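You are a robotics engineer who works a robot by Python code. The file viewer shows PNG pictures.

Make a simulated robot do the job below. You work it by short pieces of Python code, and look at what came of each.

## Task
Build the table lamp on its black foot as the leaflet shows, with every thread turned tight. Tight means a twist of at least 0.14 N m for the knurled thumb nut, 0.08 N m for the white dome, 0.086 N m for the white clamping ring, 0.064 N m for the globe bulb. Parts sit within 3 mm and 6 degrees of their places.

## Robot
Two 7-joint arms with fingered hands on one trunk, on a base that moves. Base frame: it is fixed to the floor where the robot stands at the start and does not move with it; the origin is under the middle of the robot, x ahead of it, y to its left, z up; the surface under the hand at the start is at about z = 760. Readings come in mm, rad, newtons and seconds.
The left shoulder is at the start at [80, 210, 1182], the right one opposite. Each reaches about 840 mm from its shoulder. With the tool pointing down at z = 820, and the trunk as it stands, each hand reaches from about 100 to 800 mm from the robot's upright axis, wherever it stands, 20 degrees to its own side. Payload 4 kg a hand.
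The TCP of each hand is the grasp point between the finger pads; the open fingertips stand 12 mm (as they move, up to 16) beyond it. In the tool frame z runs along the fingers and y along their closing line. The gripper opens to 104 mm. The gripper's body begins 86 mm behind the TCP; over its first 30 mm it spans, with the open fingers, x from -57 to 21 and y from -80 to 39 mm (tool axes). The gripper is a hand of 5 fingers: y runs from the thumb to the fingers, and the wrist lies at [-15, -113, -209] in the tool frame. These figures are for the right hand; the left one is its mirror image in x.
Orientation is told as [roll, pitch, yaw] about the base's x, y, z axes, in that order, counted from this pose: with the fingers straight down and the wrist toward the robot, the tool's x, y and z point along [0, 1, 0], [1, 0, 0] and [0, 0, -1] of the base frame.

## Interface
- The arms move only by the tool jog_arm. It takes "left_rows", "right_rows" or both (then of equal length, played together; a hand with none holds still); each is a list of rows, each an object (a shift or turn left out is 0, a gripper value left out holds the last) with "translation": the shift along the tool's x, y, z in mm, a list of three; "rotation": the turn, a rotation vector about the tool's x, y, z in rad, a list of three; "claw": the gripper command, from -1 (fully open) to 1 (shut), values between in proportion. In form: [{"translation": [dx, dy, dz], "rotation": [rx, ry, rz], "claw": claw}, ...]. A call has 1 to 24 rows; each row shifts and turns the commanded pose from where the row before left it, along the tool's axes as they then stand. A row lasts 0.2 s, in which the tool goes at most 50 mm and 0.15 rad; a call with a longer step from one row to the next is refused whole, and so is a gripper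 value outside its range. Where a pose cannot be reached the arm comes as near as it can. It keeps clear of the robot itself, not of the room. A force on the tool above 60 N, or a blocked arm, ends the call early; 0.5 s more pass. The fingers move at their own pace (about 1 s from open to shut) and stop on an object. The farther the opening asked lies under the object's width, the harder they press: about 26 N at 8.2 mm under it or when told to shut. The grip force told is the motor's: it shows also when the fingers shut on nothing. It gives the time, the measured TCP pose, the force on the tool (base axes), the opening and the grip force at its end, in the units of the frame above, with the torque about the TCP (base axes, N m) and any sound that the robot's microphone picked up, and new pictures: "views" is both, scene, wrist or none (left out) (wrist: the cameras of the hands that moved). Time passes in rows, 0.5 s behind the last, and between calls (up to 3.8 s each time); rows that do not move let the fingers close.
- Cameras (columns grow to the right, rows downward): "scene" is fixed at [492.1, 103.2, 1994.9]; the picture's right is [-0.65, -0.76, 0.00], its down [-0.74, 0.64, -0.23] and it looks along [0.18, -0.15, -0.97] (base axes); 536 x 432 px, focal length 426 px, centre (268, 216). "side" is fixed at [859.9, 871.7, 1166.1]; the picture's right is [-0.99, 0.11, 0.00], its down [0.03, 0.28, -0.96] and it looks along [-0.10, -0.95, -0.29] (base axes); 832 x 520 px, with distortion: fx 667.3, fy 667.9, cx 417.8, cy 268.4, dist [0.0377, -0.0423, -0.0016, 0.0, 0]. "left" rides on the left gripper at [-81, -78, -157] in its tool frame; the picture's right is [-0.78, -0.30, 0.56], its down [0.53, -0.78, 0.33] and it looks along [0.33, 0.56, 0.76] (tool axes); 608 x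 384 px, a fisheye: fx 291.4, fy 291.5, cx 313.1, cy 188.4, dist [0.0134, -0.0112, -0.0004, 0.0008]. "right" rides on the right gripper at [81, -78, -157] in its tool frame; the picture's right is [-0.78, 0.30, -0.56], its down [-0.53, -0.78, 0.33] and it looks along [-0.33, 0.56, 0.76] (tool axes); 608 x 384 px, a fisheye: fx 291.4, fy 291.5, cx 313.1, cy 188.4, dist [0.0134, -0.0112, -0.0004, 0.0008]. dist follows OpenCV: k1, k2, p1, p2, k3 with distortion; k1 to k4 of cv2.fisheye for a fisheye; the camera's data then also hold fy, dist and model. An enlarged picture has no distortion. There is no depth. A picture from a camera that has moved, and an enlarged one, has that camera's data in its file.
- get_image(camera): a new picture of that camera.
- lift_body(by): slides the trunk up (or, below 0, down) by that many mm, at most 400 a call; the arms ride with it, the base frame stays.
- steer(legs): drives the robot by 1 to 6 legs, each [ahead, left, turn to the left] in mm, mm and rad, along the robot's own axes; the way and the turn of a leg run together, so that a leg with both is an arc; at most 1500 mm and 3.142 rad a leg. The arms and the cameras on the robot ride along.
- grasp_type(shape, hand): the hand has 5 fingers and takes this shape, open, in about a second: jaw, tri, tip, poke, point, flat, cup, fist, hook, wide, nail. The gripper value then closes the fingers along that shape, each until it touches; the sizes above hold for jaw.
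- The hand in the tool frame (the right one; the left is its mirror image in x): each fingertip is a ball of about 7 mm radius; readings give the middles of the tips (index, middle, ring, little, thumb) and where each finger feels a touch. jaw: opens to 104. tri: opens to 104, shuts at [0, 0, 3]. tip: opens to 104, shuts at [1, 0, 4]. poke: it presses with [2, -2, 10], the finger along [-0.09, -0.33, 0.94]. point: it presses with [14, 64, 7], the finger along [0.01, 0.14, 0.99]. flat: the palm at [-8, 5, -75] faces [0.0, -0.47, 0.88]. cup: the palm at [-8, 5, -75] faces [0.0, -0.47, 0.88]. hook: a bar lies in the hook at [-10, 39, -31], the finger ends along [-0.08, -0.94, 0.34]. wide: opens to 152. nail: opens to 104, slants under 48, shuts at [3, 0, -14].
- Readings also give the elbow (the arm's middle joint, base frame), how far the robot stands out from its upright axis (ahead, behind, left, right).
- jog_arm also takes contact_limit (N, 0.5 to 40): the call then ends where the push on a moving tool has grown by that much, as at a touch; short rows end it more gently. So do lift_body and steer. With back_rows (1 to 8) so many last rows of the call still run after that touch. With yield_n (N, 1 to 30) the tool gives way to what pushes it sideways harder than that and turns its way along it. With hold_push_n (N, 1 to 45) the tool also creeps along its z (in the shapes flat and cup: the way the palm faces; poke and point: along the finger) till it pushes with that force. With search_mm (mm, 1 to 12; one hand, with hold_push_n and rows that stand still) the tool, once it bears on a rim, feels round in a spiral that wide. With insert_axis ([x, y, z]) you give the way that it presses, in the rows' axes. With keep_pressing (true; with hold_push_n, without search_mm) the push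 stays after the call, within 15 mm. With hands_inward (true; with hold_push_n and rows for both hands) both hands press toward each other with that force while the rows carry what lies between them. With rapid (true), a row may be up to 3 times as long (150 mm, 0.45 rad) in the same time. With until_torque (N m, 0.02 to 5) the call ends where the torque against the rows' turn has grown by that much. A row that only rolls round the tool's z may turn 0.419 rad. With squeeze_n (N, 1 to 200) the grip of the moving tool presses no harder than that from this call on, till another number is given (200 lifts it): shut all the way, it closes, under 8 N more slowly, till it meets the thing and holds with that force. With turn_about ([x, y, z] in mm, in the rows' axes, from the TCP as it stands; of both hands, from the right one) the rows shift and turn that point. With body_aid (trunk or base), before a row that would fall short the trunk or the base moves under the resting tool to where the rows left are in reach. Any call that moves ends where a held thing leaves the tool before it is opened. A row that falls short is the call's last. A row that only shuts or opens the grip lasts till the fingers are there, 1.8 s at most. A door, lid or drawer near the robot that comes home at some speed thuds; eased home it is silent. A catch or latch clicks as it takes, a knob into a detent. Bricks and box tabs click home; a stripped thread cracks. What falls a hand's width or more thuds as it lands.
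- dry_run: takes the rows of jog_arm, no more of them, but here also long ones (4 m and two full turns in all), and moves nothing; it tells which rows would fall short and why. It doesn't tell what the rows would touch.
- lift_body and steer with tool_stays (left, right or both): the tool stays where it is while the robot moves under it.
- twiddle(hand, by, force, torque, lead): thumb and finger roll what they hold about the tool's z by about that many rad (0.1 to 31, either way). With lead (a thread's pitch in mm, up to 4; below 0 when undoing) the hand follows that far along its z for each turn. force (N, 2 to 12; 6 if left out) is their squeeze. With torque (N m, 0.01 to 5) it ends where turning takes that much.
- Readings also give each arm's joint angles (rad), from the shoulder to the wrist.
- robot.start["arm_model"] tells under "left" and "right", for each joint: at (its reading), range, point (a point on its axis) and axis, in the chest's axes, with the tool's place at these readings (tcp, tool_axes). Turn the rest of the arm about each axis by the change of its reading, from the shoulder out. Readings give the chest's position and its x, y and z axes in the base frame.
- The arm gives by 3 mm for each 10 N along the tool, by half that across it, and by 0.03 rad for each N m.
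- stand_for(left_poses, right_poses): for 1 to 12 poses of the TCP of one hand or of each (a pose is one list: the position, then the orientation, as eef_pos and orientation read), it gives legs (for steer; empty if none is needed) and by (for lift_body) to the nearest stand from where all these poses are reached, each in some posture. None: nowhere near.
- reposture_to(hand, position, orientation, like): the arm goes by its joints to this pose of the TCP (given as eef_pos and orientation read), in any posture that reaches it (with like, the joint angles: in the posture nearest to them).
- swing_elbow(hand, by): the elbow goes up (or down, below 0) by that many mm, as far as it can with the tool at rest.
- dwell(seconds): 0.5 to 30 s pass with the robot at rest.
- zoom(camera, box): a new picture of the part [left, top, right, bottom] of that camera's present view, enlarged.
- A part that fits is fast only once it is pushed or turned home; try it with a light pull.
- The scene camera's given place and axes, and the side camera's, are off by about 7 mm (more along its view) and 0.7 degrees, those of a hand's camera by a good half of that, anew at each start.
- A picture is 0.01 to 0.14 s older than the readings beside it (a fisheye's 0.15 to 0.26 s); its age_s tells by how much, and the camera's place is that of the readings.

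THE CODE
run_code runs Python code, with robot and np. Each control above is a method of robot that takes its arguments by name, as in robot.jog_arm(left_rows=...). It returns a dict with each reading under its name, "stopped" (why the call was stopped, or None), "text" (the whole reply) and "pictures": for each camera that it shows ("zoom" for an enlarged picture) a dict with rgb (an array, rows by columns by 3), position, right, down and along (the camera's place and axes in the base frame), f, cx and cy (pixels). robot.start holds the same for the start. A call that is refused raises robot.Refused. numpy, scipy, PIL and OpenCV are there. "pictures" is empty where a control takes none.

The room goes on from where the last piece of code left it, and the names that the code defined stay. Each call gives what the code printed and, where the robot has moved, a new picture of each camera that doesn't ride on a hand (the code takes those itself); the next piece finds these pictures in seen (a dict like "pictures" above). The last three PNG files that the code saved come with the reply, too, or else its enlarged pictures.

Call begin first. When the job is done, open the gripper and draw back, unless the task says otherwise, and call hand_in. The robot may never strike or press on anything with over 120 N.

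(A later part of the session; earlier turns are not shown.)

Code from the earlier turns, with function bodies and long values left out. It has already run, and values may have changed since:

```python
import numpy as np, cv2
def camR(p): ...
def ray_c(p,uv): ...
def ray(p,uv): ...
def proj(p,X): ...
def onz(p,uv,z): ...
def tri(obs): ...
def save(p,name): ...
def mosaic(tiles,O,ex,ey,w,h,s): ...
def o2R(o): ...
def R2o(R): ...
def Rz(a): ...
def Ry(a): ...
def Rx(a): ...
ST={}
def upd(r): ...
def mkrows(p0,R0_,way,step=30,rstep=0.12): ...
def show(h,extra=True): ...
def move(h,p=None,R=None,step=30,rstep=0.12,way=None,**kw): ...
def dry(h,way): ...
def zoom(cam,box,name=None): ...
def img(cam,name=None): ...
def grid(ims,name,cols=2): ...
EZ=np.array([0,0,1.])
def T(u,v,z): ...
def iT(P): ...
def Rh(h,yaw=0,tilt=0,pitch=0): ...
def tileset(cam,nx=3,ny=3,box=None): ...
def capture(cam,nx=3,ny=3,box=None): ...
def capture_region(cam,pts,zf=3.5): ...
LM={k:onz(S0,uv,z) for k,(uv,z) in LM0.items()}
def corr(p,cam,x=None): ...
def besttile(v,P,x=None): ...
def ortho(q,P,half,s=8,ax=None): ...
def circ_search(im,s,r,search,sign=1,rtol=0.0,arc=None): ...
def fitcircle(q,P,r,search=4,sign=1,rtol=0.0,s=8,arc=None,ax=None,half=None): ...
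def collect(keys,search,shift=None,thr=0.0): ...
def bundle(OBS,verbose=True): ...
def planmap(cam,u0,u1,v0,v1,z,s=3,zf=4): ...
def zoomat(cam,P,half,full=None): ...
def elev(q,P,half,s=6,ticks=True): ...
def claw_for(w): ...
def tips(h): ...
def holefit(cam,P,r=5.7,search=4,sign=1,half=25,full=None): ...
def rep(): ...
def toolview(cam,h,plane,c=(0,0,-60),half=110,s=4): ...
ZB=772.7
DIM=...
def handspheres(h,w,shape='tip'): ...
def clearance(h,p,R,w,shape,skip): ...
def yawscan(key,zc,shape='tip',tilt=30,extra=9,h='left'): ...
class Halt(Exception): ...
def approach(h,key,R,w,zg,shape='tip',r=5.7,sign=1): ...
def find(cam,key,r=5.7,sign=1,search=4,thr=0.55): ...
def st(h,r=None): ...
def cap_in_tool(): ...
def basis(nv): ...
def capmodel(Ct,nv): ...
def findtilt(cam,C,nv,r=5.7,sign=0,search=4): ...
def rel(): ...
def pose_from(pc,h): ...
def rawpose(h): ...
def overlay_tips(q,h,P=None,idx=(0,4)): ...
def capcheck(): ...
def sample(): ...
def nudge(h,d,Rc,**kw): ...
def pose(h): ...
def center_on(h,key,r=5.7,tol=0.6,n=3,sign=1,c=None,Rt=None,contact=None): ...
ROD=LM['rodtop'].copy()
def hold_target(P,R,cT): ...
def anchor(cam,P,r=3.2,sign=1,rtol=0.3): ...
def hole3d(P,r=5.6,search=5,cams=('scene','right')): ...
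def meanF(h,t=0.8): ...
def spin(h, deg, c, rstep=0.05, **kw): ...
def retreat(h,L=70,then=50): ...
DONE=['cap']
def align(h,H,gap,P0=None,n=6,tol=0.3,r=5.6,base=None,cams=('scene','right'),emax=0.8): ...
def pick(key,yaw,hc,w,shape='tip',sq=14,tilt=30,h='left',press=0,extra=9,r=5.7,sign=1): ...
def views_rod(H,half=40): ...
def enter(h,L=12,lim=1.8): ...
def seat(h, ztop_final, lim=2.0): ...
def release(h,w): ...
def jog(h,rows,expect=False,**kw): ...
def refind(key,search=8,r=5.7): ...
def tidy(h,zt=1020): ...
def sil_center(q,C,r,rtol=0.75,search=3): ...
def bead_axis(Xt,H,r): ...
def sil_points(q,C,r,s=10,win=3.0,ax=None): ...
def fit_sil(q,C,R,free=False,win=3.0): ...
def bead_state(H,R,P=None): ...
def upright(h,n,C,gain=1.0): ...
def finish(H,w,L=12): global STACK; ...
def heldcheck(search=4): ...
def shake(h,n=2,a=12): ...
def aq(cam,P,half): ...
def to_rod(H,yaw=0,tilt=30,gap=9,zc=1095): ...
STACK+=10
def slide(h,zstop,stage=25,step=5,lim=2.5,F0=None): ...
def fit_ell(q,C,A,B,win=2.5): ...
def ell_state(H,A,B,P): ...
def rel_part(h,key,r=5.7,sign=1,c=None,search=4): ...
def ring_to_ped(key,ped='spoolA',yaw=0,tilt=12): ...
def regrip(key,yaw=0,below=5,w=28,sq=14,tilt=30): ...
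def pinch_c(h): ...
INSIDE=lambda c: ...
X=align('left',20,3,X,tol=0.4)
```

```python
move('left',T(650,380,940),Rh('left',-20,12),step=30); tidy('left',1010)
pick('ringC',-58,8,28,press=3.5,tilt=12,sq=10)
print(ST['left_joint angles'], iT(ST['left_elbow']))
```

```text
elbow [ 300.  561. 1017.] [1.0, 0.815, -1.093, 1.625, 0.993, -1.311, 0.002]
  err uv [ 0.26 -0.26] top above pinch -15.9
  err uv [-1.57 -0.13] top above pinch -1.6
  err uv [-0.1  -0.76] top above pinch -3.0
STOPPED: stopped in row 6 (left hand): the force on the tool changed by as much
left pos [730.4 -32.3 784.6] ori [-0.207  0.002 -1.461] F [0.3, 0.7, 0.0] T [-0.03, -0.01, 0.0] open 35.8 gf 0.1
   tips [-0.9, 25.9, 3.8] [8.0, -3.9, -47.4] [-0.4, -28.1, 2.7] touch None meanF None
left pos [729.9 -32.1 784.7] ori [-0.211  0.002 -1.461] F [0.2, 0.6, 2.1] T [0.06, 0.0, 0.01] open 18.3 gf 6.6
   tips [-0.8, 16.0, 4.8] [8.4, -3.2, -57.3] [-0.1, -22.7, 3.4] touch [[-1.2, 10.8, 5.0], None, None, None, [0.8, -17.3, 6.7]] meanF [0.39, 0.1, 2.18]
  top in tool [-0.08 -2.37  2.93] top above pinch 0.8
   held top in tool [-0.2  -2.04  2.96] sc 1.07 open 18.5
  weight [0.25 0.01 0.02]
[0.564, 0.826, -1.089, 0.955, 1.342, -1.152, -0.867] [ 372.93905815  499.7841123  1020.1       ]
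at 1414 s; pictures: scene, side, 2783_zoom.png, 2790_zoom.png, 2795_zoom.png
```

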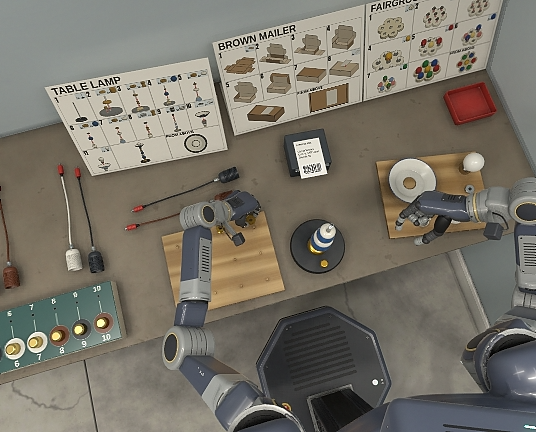

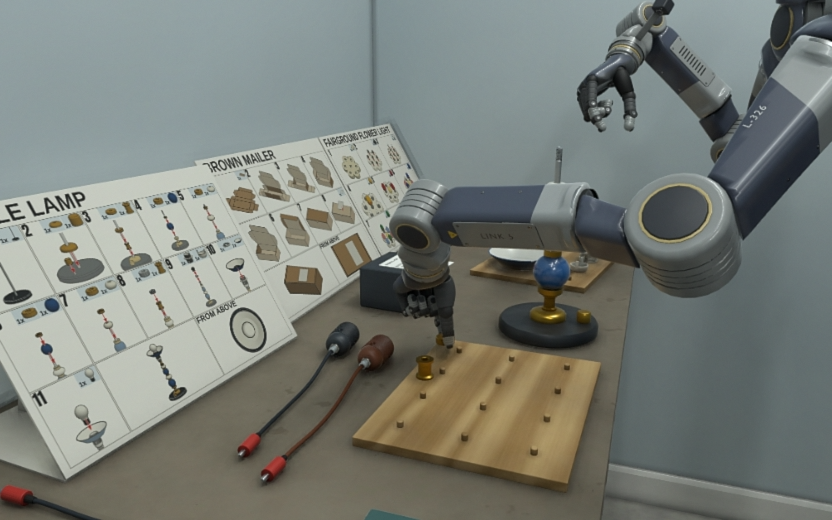

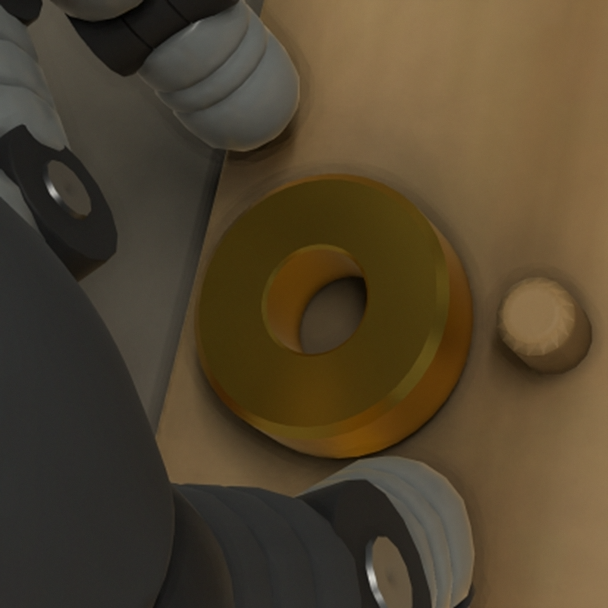

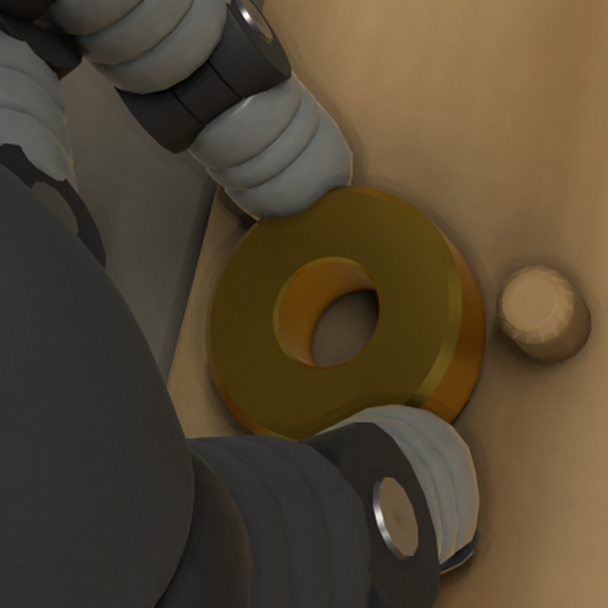

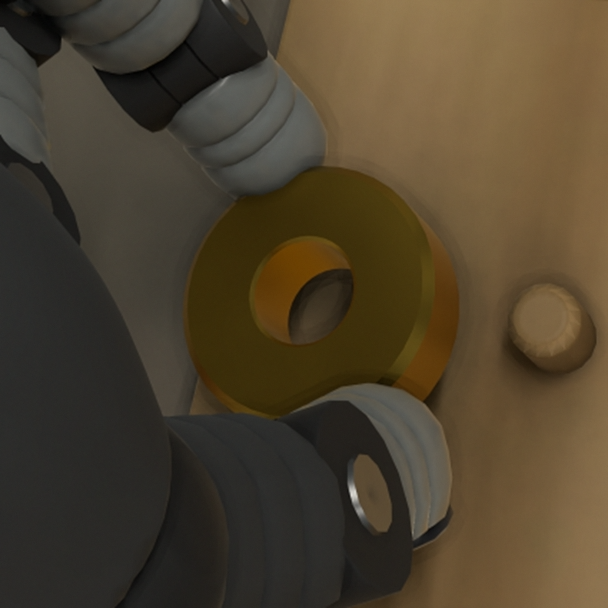

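```python
ring_to_ped('ringC'); regrip('ringC')
```

```text
held top in tool [-0.23 -2.06  2.96] sc 1.06 open 18.5
   held top in tool [-0.05 -2.38  2.92] sc 0.99 open 18.5
  elbow [268. 502. 970.] [0.958, 0.525, -1.129, 1.48, 0.539, -1.033, 0.232]
  over pedestal, off [ 0.6 -0.9  6.5]
STOPPED: stopped in row 10 (left hand): the force on the tool changed by as muc
   held top in tool [ 0.02 -2.63  2.91] sc 0.94 open 17.9
  on pedestal [-1.5  0.5 10.1]
  err uv [ 0.28 -0.4 ] top above pinch 5.7
left pos [767.2  55.6 806.3] ori [-0.525 -0.001 -0.444] F [-0.7, -0.2, 0.3] T [-0.02, 0.01, -0.04] open 23.2 gf 14.6
   tips [-0.1, 17.0, 3.8] [8.8, -2.5, -56.0] [-0.1, -20.4, 2.3] touch [[0.3, 11.5, 3.4], None, None, None, [0.2, -14.8, 3.0]] meanF [0.0, 0.15, 0.35]
  top in tool [-2.68 -1.49 -1.5 ] top above pinch 5.9
   held top in tool [-2.38 -1.79 -1.67] sc 1.24 open 22.8
left pos [769.9  55.2 817.7] ori [-0.525 -0.001 -0.444] F [-1.1, -0.8, 0.2] T [-0.03, -0.03, 0.0] open 22.8 gf 14.6
   tips [-0.2, 16.0, 4.0] [8.7, -3.5, -59.2] [1.3, -20.3, 3.1] touch [[0.2, 11.8, 3.6], None, None, None, [1.6, -14.8, 3.1]] meanF None
at 1430 s; pictures: scene, side, 2818_zoom.png, 2823_zoom.png, 2828_zoom.png
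```

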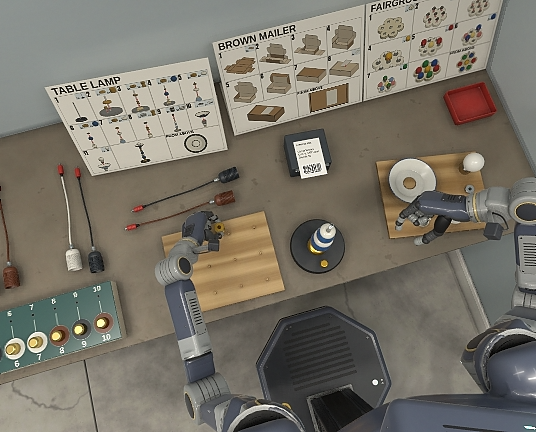

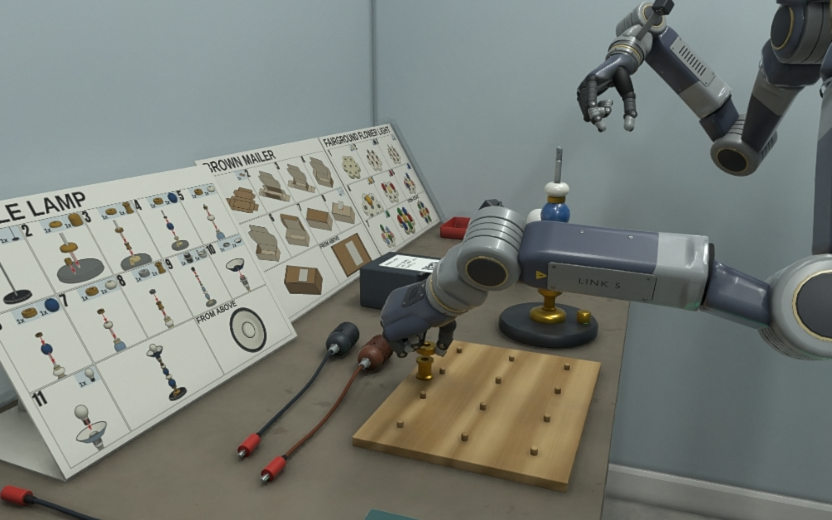

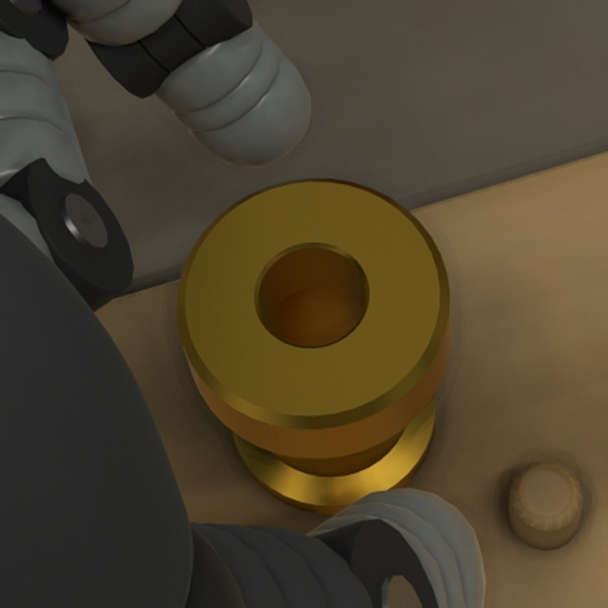

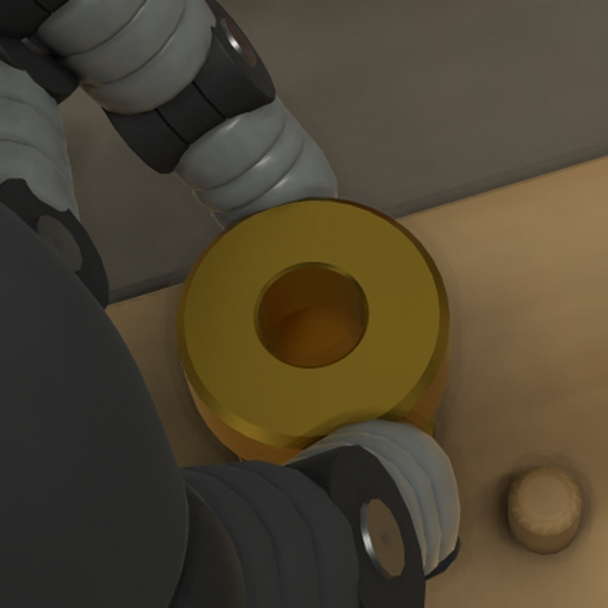

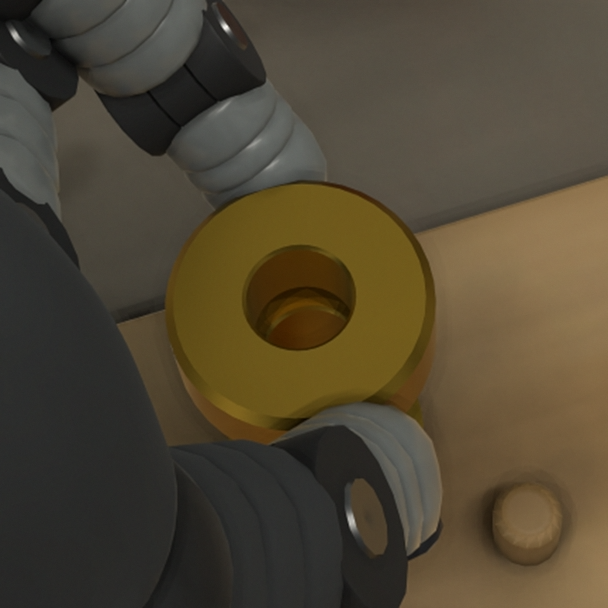

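```python
X=to_rod(10); X=align('left',10,3,X,tol=0.4)
if np.linalg.norm((X-ROD)[:2])<0.5: finish(10,42)
print(STACK)
```

```text
elbow [260. 506. 969.] [1.042, 0.543, -1.033, 1.449, 0.941, -1.063, 0.089]
  elbow [222. 495. 956.] [1.267, 0.454, -1.058, 1.829, 0.897, -1.347, 0.185]
   held top in tool [-2.47 -0.43 -1.62] sc 1.18 open 21.0
scene anchor [0.06 0.14 0.  ] r 3.25 sc 1.29
right anchor [ 0.7 -0.1  0. ] r 3.15 sc 1.35
  elbow [ 420.  470. 1049.] [0.34, 0.96, -1.051, 2.093, 0.593, -1.644, 1.386]
[ 2.12 -0.46 19.85] [1.08, 1.21] 0.05
  off [ 2.28 -0.27  6.71] [1.1, 1.2] 0.0
  off [-0.75  0.1   2.53] [1.18, 1.18] 0.47
  off [-1.1   0.86  0.34] [1.17, 1.16] 0.1
  off [-0.49 -0.18 -1.34] [1.16, 1.27] 0.8
  off [ 0.16 -1.02 -0.84] [1.18, 1.27] 0.38
  off [ 0.78 -0.41 -0.65] [1.16, 1.2] 0.05
  off [ 0.35 -0.14  0.06] [1.19, 1.22] 0.19
  entered? True [ 0.12 -0.1  -0.38]
  z 1042 F uvz [-0.08 -0.19 -0.46] gf 13.8 open 20.4
  z 1030 F uvz [ 0.01  0.06 -0.27] gf 13.7 open 20.4
  z 1017 F uvz [ 0.17 -0.06 -0.29] gf 14.2 open 20.8
STOPPED: stopped in row 10 (left hand): the force on the tool changed by as muc
  top at 1013.4, expected 1013.3 [ 0.02 -0.    1.53]
  elbow [ 383.  487. 1017.] [0.51, 0.843, -0.703, 2.196, 0.782, -1.831, 1.038]
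scene anchor [0.06 0.14 0.  ] r 3.25 sc 1.29
1013.3
at 1462 s; pictures: scene, side, z1.png
```

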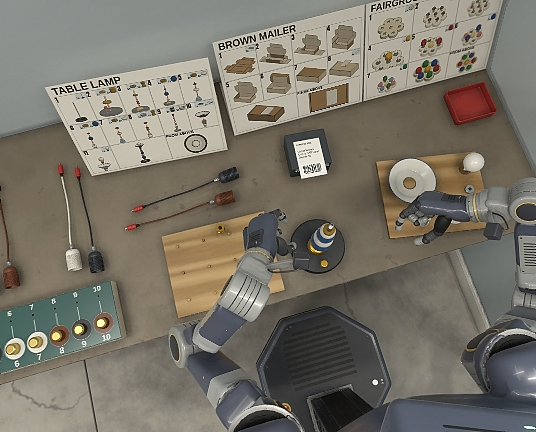

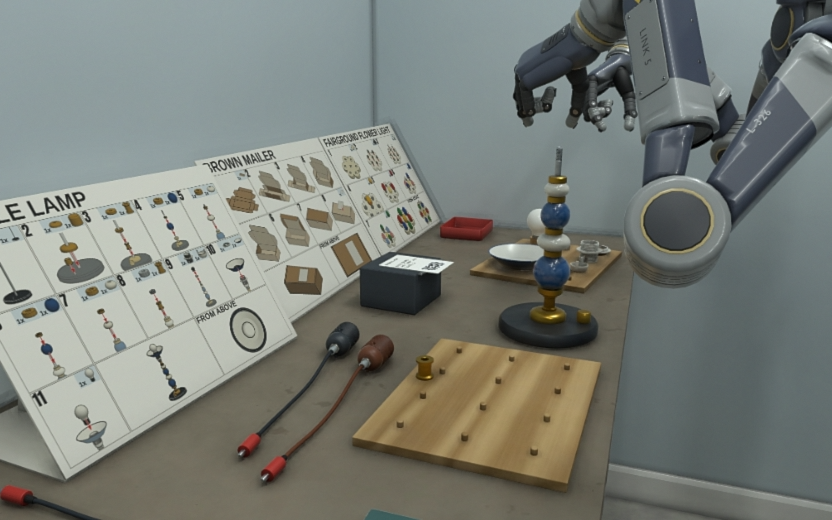

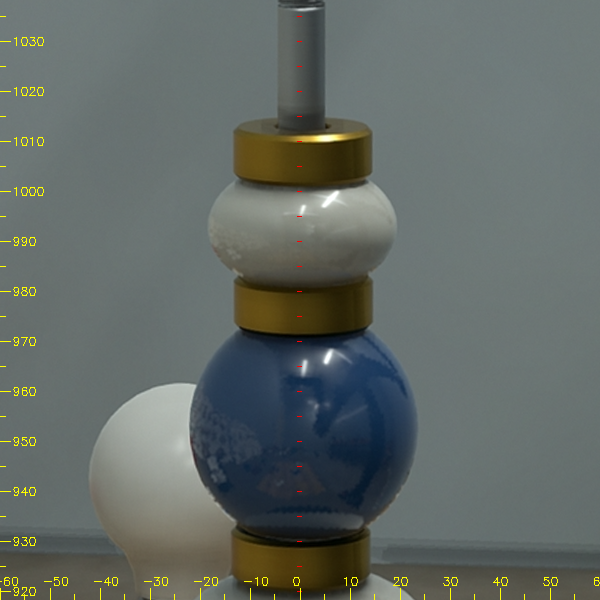

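```python
move('left',T(600,480,950),Rh('left',0,30),step=30); tidy('left',1000)
refind('spoolA'); yawscan('spoolA',ZB+12,'tip',30)
pick('spoolA',-30,12,24,extra=8)
```

```text
elbow [254. 493. 959.] [1.1, 0.518, -0.567, 1.653, 0.977, -1.578, -0.079]
spoolA shift [0.02 0.14 0.  ] sc 1.39
spoolA -80:13 -70:17 -60:20 -50:20 -40:22 -30:20 -20:16 -10:13 0:9 10:5 20:1 30:-3 40:-4 50:-4 60:-3 70:0 80:4
  err uv [-2.37 -0.72] top above pinch -14.7
  err uv [-1.01 -1.03] top above pinch -14.7
  err uv [ 0.   -0.74] top above pinch -15.3
  err uv [0.19 1.11] top above pinch 14.8
  err uv [0.46 0.87] top above pinch 14.6
  err uv [ 0.53 -0.54] top above pinch 14.1
left pos [770.8  54.8 786.8] ori [-0.518 -0.007 -0.964] F [0.0, 0.5, 0.3] T [-0.02, 0.04, -0.01] open 14.9 gf 14.2
   tips [-0.4, 13.0, 4.0] [8.1, -4.5, -56.1] [0.3, -13.2, 2.6] touch [[-1.2, 8.1, 4.3], None, None, None, [0.0, -8.7, 3.5]] meanF [0.0, 0.36, 0.01]
  top in tool [-7.78  0.97 -8.1 ] top above pinch 14.2
   held top in tool [-7.72  1.48 -8.13] sc 1.32 open 14.8
  weight [-0.04  0.02 -0.38]
at 1478 s; pictures: scene, side, 2952_zoom.png, 2957_zoom.png, 2962_zoom.png
```

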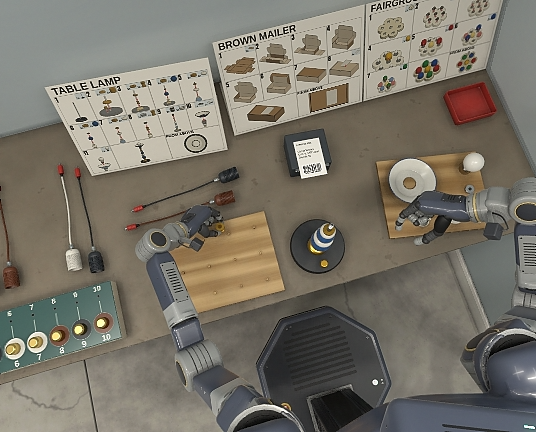

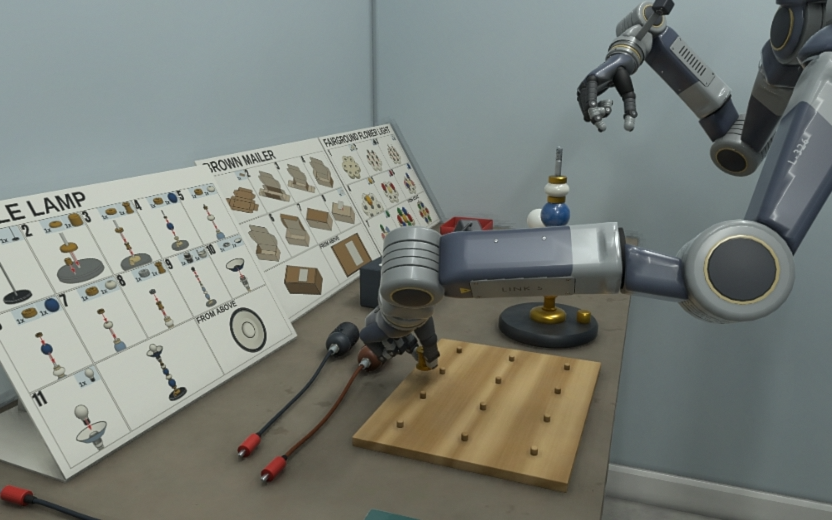

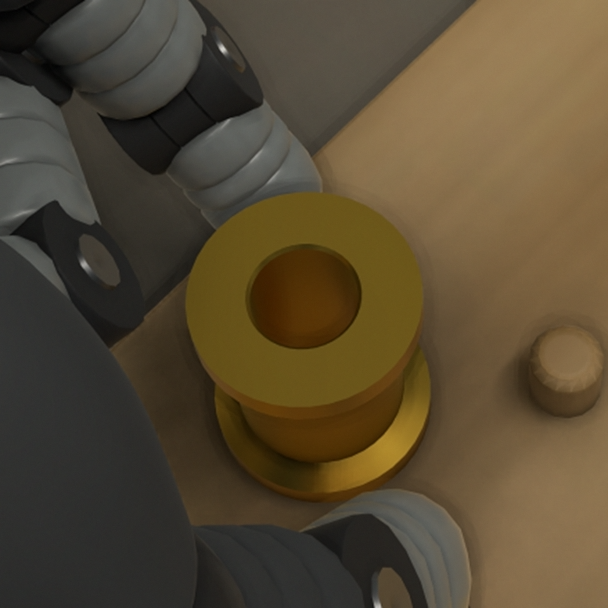

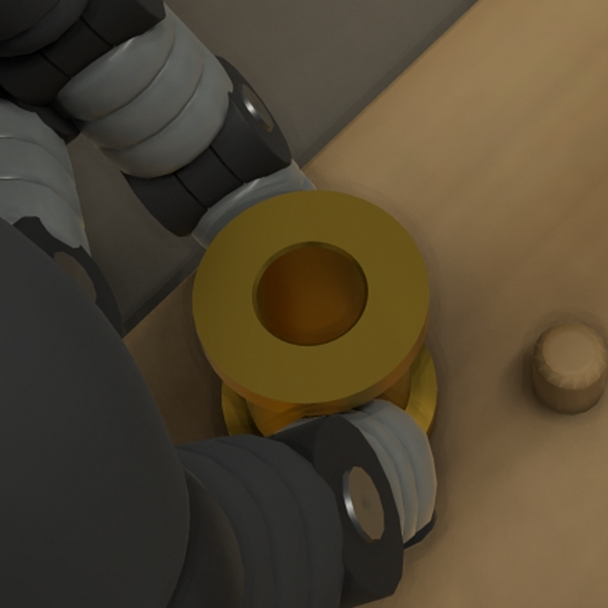

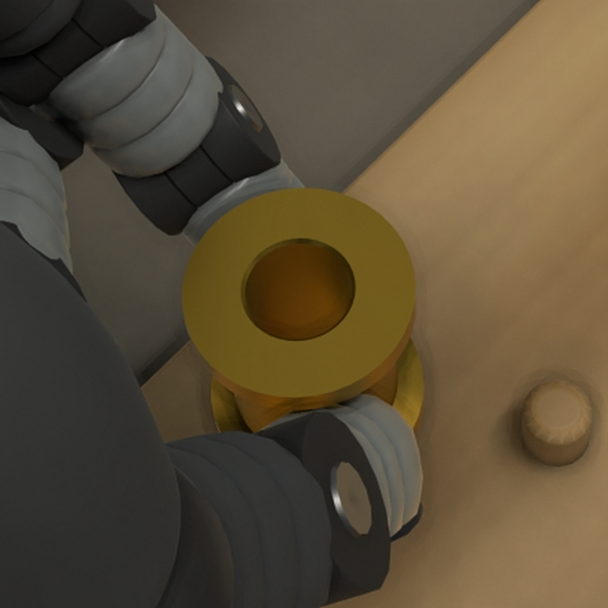

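```python
X=to_rod(26); X=align('left',26,3,X,tol=0.4)
if np.linalg.norm((X-ROD)[:2])<0.5: finish(26,36)
print(STACK)
```

```text
elbow [330. 505. 994.] [0.73, 0.716, -0.681, 1.063, 1.199, -1.391, -0.532]
  elbow [237. 449. 942.] [0.979, 0.337, -0.67, 1.824, 0.791, -1.473, 0.072]
   held top in tool [-9.11  1.19 -7.34] sc 1.31 open 14.0
scene anchor [0.06 0.14 0.  ] r 3.25 sc 1.29
right anchor [0.9  0.14 0.  ] r 3.15 sc 1.32
  elbow [ 410.  436. 1018.] [0.213, 0.84, -0.857, 2.1, 0.501, -1.752, 1.244]
[ 1.14  0.38 37.06] [1.17, 1.14] 0.21
  off [1.13 0.66 7.87] [1.16, 1.19] 0.06
  off [-0.1   1.05  2.33] [1.26, 1.18] 0.37
  off [ 0.06 -0.13 -1.46] [1.24, 1.19] 0.22
  entered? True [-0.08  0.06 -0.24]
  z 1046 F uvz [ 0.1  -0.63  0.57] gf 14.2 open 13.0
  z 1036 F uvz [-0.01 -0.06 -0.49] gf 14.3 open 12.9
STOPPED: stopped in row 10 (left hand): the force on the tool changed by as muc
  top at 1038.2, expected 1039.3 [-0.15  0.34  0.81]
  elbow [ 391.  480. 1024.] [0.457, 0.874, -0.625, 2.192, 0.803, -1.89, 1.044]
scene anchor [0.06 0.14 0.  ] r 3.25 sc 1.29
1039.3
at 1506 s; pictures: scene, side, z1.png
```

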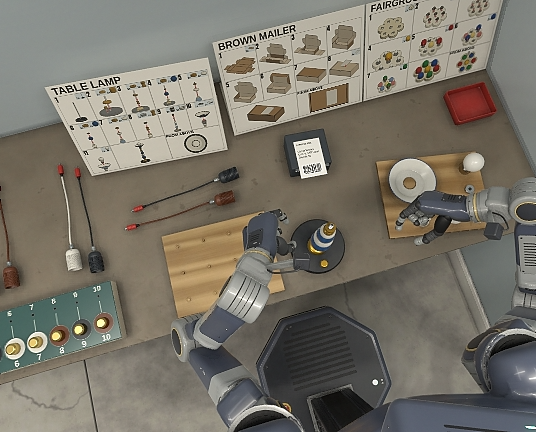

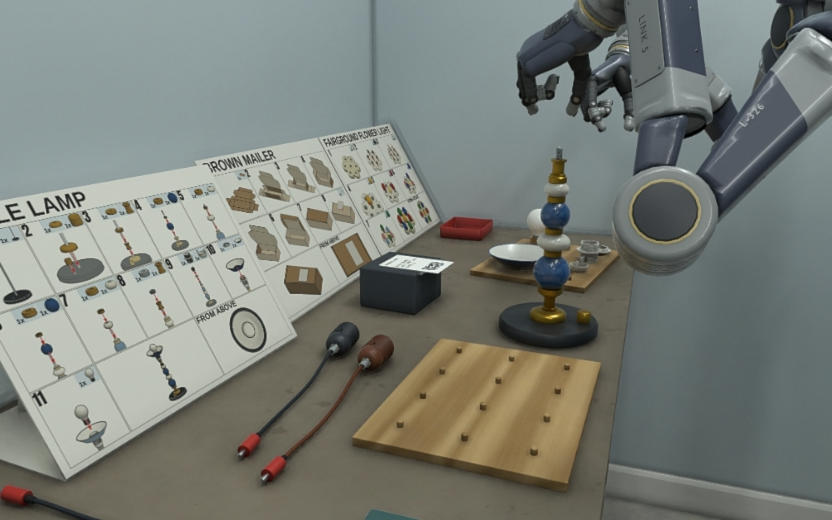

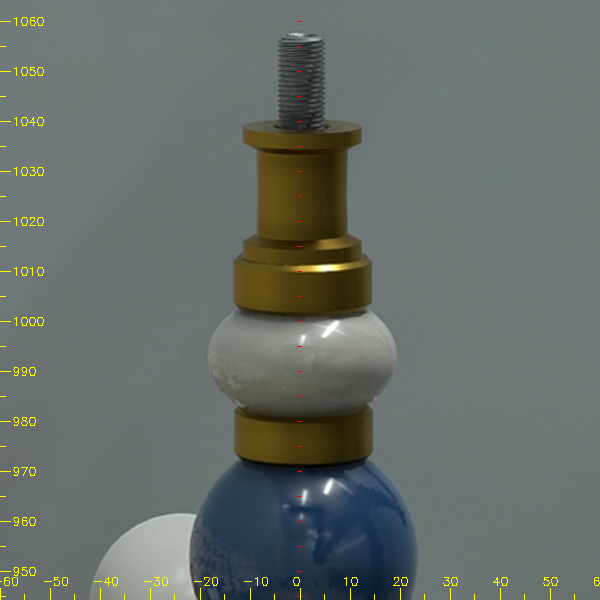

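```python
move('left',T(520,380,1080),Rh('left',-10,30),step=25); tidy('left',1000)
print({k:iT(LM[k]).round(1) for k in LM})
R=Rh('right',0,0)
way=[(T(520,-200,1000),Rh('right',10,15)),(T(590,-420,900),R)]
print(dry('right',way))
move('right',way=way,step=30); st('right'); print(ST['right_joint angles'],iT(ST['right_elbow']))
r=robot.get_image(camera='right'); save(r['pictures']['right'],'r.png')
q=zoomat('right',LM['nut'],30); save(q,'z1.png')
q=zoomat('scene',T(580,-300,785),150); save(q,'z2.png')
```

```text
elbow [ 267.  556. 1003.] [1.168, 0.757, -0.712, 2.084, 1.3, -1.778, 0.41]
{'ringA': array([671.1, 378.7, 808.7]), 'bigblue': array([652.3, 436.3, 824.5]), 'spoolA': array([670.1, 379.1, 798.7]), 'ringB': array([672.6, 380.1, 808.7]), 'ringC': array([668.5, 379.6, 808.7]), 'smallwhite': array([619.8, 310.4, 792.9]), 'disc': array([605.7, 519.5, 784.6]), 'smallblue': array([550.6, 410.8, 812.8]), 'cap': array([607.4, 517.6, 799.6]), 'bigwhite': array([526. , 508.8, 798.9]), 'ringD': array([473.4, 399.9, 782.8]), 'spoolB': array([470.8, 274.1, 798.9]), 'shaft': array([491.6, 120.7, 794.5]), 'rodtop': array([ 548.2,  120.7, 1057.8]), 'nut': array([ 590.5, -366.7,  782.2]), 'shade': array([ 656.8, -202.1,  775.2]), 'socket': array([ 527.3, -285.5,  814.7]), 'clamp': array([ 516.3, -356.9,  782. ]), 'knob': array([ 539.9, -117. ,  789.2]), 'dome': array([ 536.5, -194.8,  778.3]), 'capL': array([567.8, 450.1, 804.4])}
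every row is in reach
right fingertips at the last pose, as now bent (base frame): [[374.0, -643.0, 896.0], [346.0, -639.0, 947.0], [335.0, -652.0, 955.0], [328.0, -661.0, 962.0], [330.0, -622.0, 897.0]]
right pos [ 351.8 -634.8  899.8] ori [ 0.007 -0.001 -0.443] F [-0.3, -0.3, -0.5] T [-0.06, -0.01, -0.03] open 32.4 gf 0.0
   tips [0.7, 23.9, 3.9] [-8.0, -3.0, -46.7] [-0.6, -25.2, 3.2] touch None meanF None
[1.414, 0.946, -0.937, 1.101, 1.103, -1.201, -0.637] [ 220.68388271 -281.36814658 1045.2       ]
at 1512 s; pictures: scene, side, r.png, z1.png, z2.png
```

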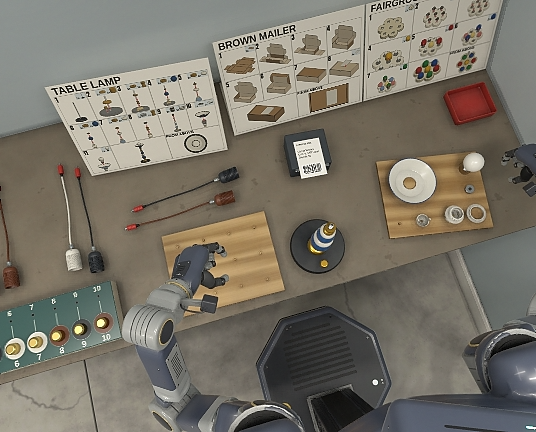

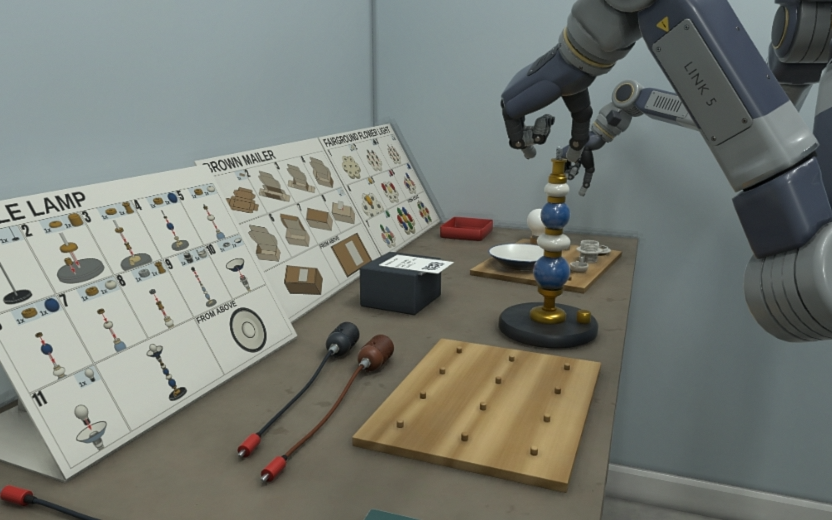

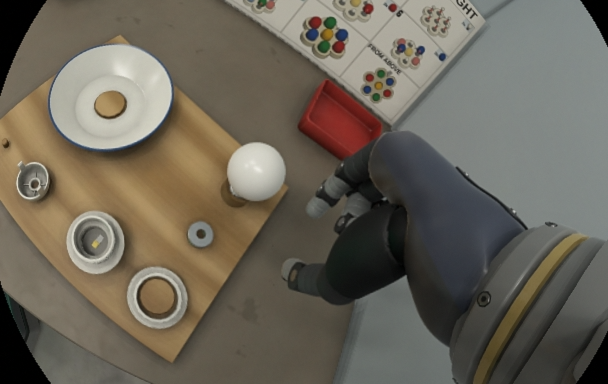

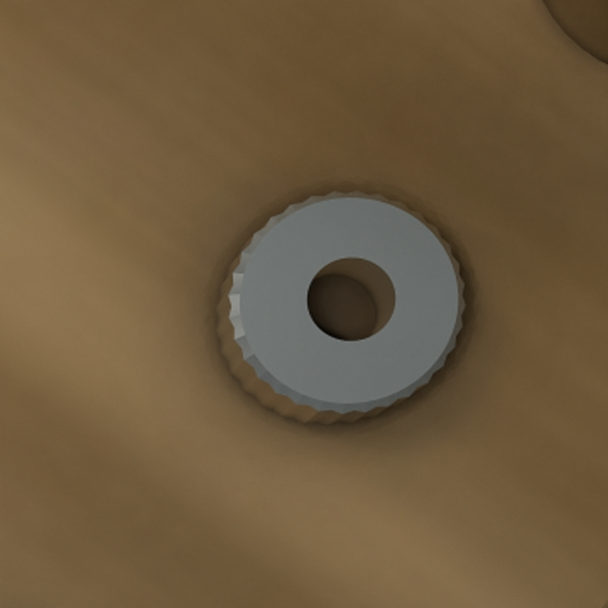

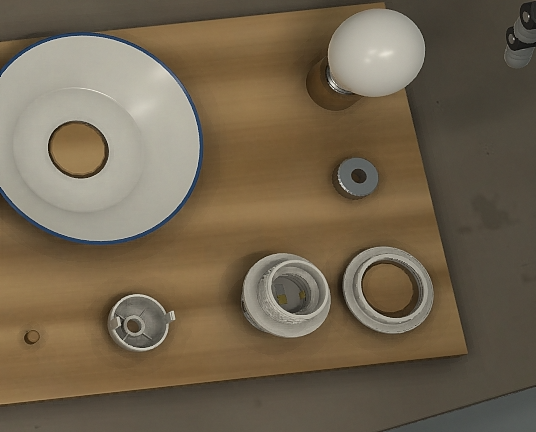

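```python
print(DIM)
ims=[]
for P,half in [(T(655,-370,830),70),(T(520,-330,795),70)]:
    q=zoomat('right',P,half); ims.append(elev(q,P,60,5))
grid(ims,'z1.png',2)
ims=[]
for P,half in [(T(655,-370,830),70),(T(520,-300,795),70)]:
    q=zoomat('side',P,half); ims.append(elev(q,P,60,5))
grid(ims,'z2.png',2)
```

```text
{'cap': (29, 15, 'c'), 'spoolA': (12, 26, 'c'), 'spoolB': (12, 26, 'c'), 'disc': (20, 12, 'c'), 'bigblue': (28.5, 52, 'e'), 'smallblue': (22, 40, 'e'), 'bigwhite': (26, 26, 'e'), 'smallwhite': (19, 20, 'e'), 'ringA': (14, 10, 'c'), 'ringB': (14, 10, 'c'), 'ringC': (14, 10, 'c'), 'ringD': (14, 10, 'c'), 'dome': (18, 25, 'c'), 'socket': (27, 42, 'c'), 'clamp': (28, 11, 'c'), 'nut': (13, 10, 'c'), 'shade': (72, 30, 'c'), 'knob': (11, 16.5, 'c')}
at 1512 s; pictures: z1.png, z2.png
```

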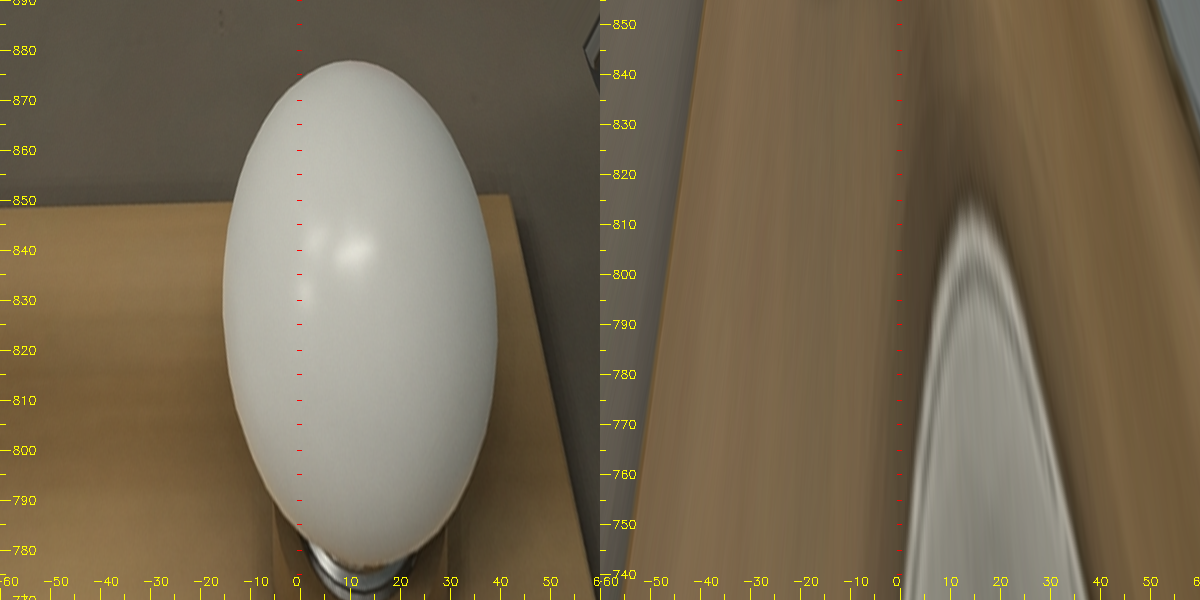

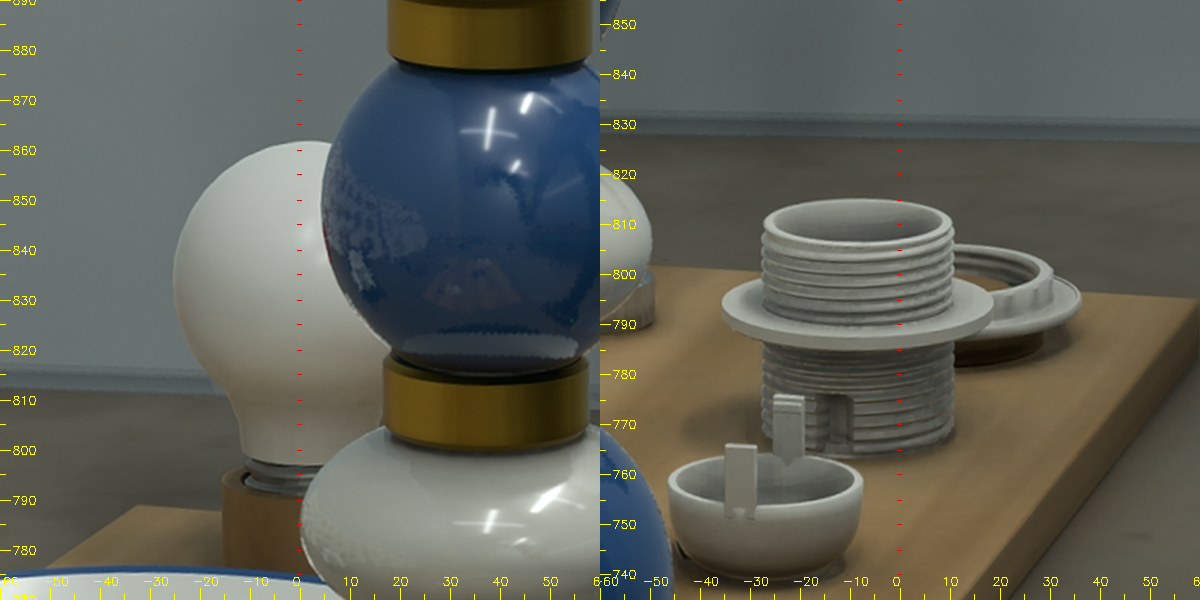

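```python
def sphere_fit(cam,C,r,zmin=-0.3,full=None,thr=None):
    # fit silhouette circle of a white globe in the plane square to the line of sight
    q=zoomat(cam,C,r*1.6,full); d=C-q['position']; d/=np.linalg.norm(d); e1=np.cross(d,EZ); e1/=np.linalg.norm(e1); e2=np.cross(d,e1)
    X,rr,sc,vis=fitcircle(q,C,r,8,0,rtol=0.12,s=6,ax=(e1,e2))
    return q,X,rr,sc,vis
C=T(653,-382,838); obs=[];vs=[]
for cam in ['scene','right']:
    q,X,rr,sc,vis=sphere_fit(cam,C,27); print(cam,iT(X).round(1),rr,sc); obs.append((q,proj(q,X))); vs.append(vis)
X,e=tri(obs); print(iT(X),e); LM['bulbc']=X
grid(vs,'z1.png',2)
ims=[zoomat('right',P,h)['rgb'] for P,h in [(LM['dome']+5*EZ,30),(LM['socket']-10*EZ,36),(LM['clamp']+5*EZ,38)]]
grid(ims,'z2.png',3)
```

```text
scene [ 653.6 -377.2  835.3] 27.130000000000006 1.1994011010401382
right [ 651.6 -381.2  837. ] 26.830000000000002 1.537624107667549
[ 655.79760172 -381.81206026  828.93527882] [0.9968080931013064, 0.9968080931012854]
at 1512 s; pictures: z1.png, z2.png
```

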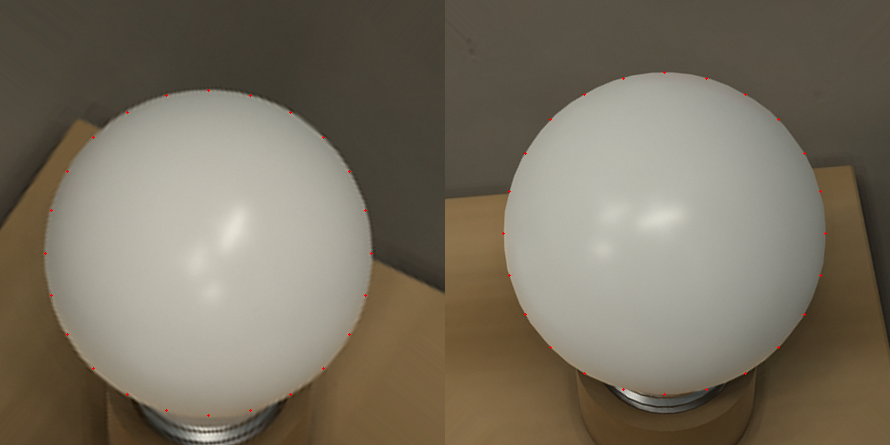

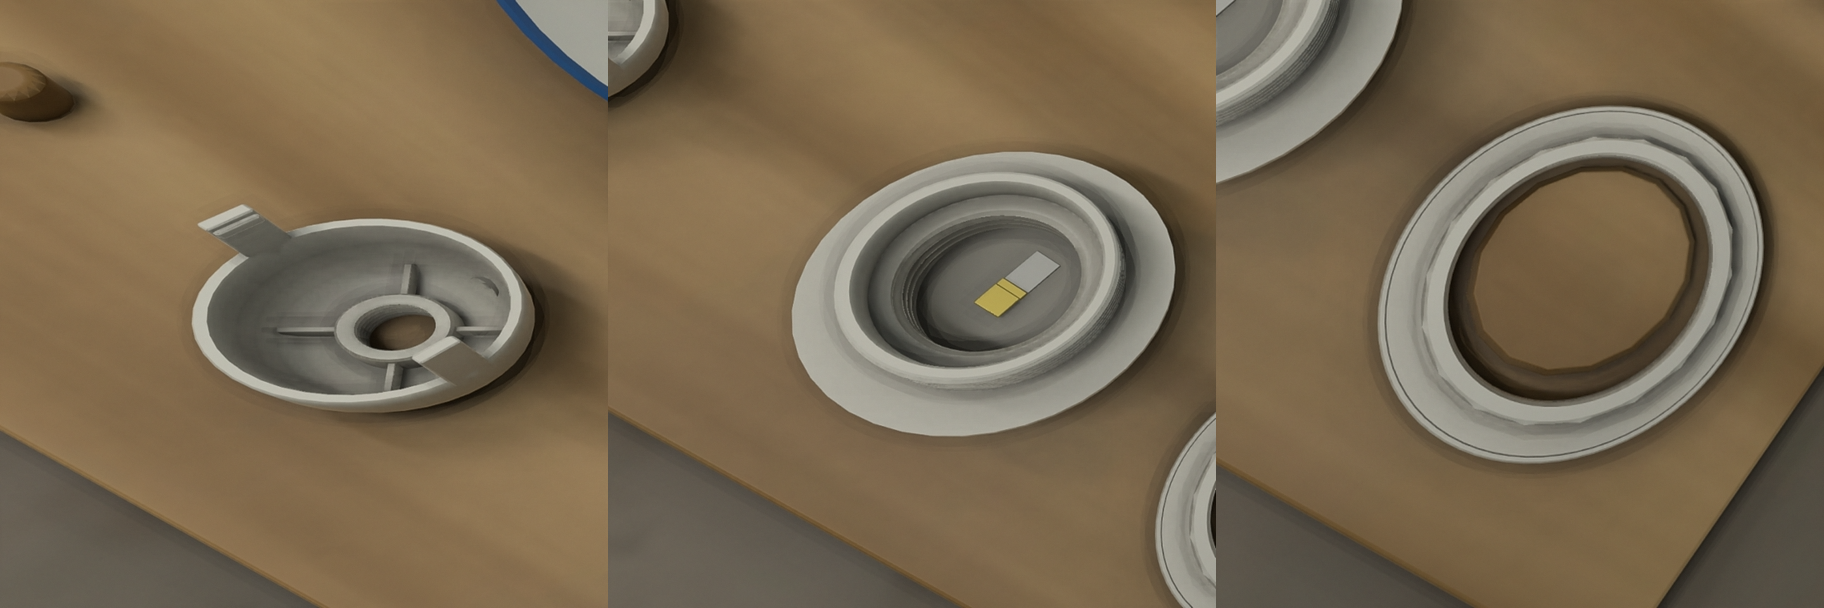

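```python
LM['bulb']=T(654,-381,861.5); DIM['bulb']=(27,89,'c'); DIM['clamp']=(28,22,'c')
print(DONE)
refind('nut',r=5.0)
yawscan('nut',ZB+8,'tip',0,extra=10,h='right')
yawscan('nut',ZB+8,'tip',10,extra=10,h='right')
for yaw in (-60,-40,-20,0,20,40):
    R=Rh('right',yaw,0); print(yaw, dry('right',[(T(590,-367,880),R),(T(590,-367,783),R)])[:200])
```

```text
['cap', 'knob', 'spoolB', 'disc', 'bigblue', 'ringD', 'bigwhite', 'ringA', 'smallblue', 'ringB', 'smallwhite', 'ringC', 'spoolA']
nut shift [-0.22 -0.02  0.  ] sc 1.21
nut -80:14 -70:11 -60:6 -50:2 -40:-2 -30:-6 -20:-8 -10:-8 0:-6 10:-2 20:-3 30:-6 40:-8 50:-8 60:-8 70:-8 80:-8
nut -80:20 -70:22 -60:17 -50:11 -40:5 -30:-1 -20:-6 -10:-8 0:-8 10:-7 20:-7 30:-9 40:-11 50:-11 60:-11 70:-11 80:-11
-60 every row is in reach
right fingertips at the last pose, as now bent (base frame): [[377.0, -608.0, 779.0], [367.0, -581.0, 830.0], [350.0, -578.0, 838.0], [339.0, -577.0, 845.0], [373.0, -559.0, 780.
-40 every row is in reach
right fingertips at the last pose, as now bent (base frame): [[385.0, -606.0, 779.0], [367.0, -584.0, 830.0], [349.0, -587.0, 838.0], [339.0, -590.0, 845.0], [365.0, -561.0, 780.
-20 every row is in reach
right fingertips at the last pose, as now bent (base frame): [[392.0, -601.0, 779.0], [367.0, -587.0, 830.0], [352.0, -596.0, 838.0], [343.0, -602.0, 845.0], [358.0, -566.0, 780.
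0 every row is in reach
right fingertips at the last pose, as now bent (base frame): [[397.0, -594.0, 779.0], [369.0, -589.0, 830.0], [358.0, -603.0, 838.0], [351.0, -612.0, 845.0], [353.0, -573.0, 780.
20 every row is in reach
right fingertips at the last pose, as now bent (base frame): [[399.0, -586.0, 779.0], [371.0, -591.0, 830.0], [366.0, -607.0, 838.0], [363.0, -618.0, 845.0], [350.0, -581.0, 780.
40 every row is in reach
right fingertips at the last pose, as now bent (base frame): [[398.0, -578.0, 779.0], [374.0, -592.0, 830.0], [375.0, -609.0, 838.0], [375.0, -620.0, 845.0], [351.0, -590.0, 780.
at 1512 s; pictures: scene, side, 3065_zoom.png
```

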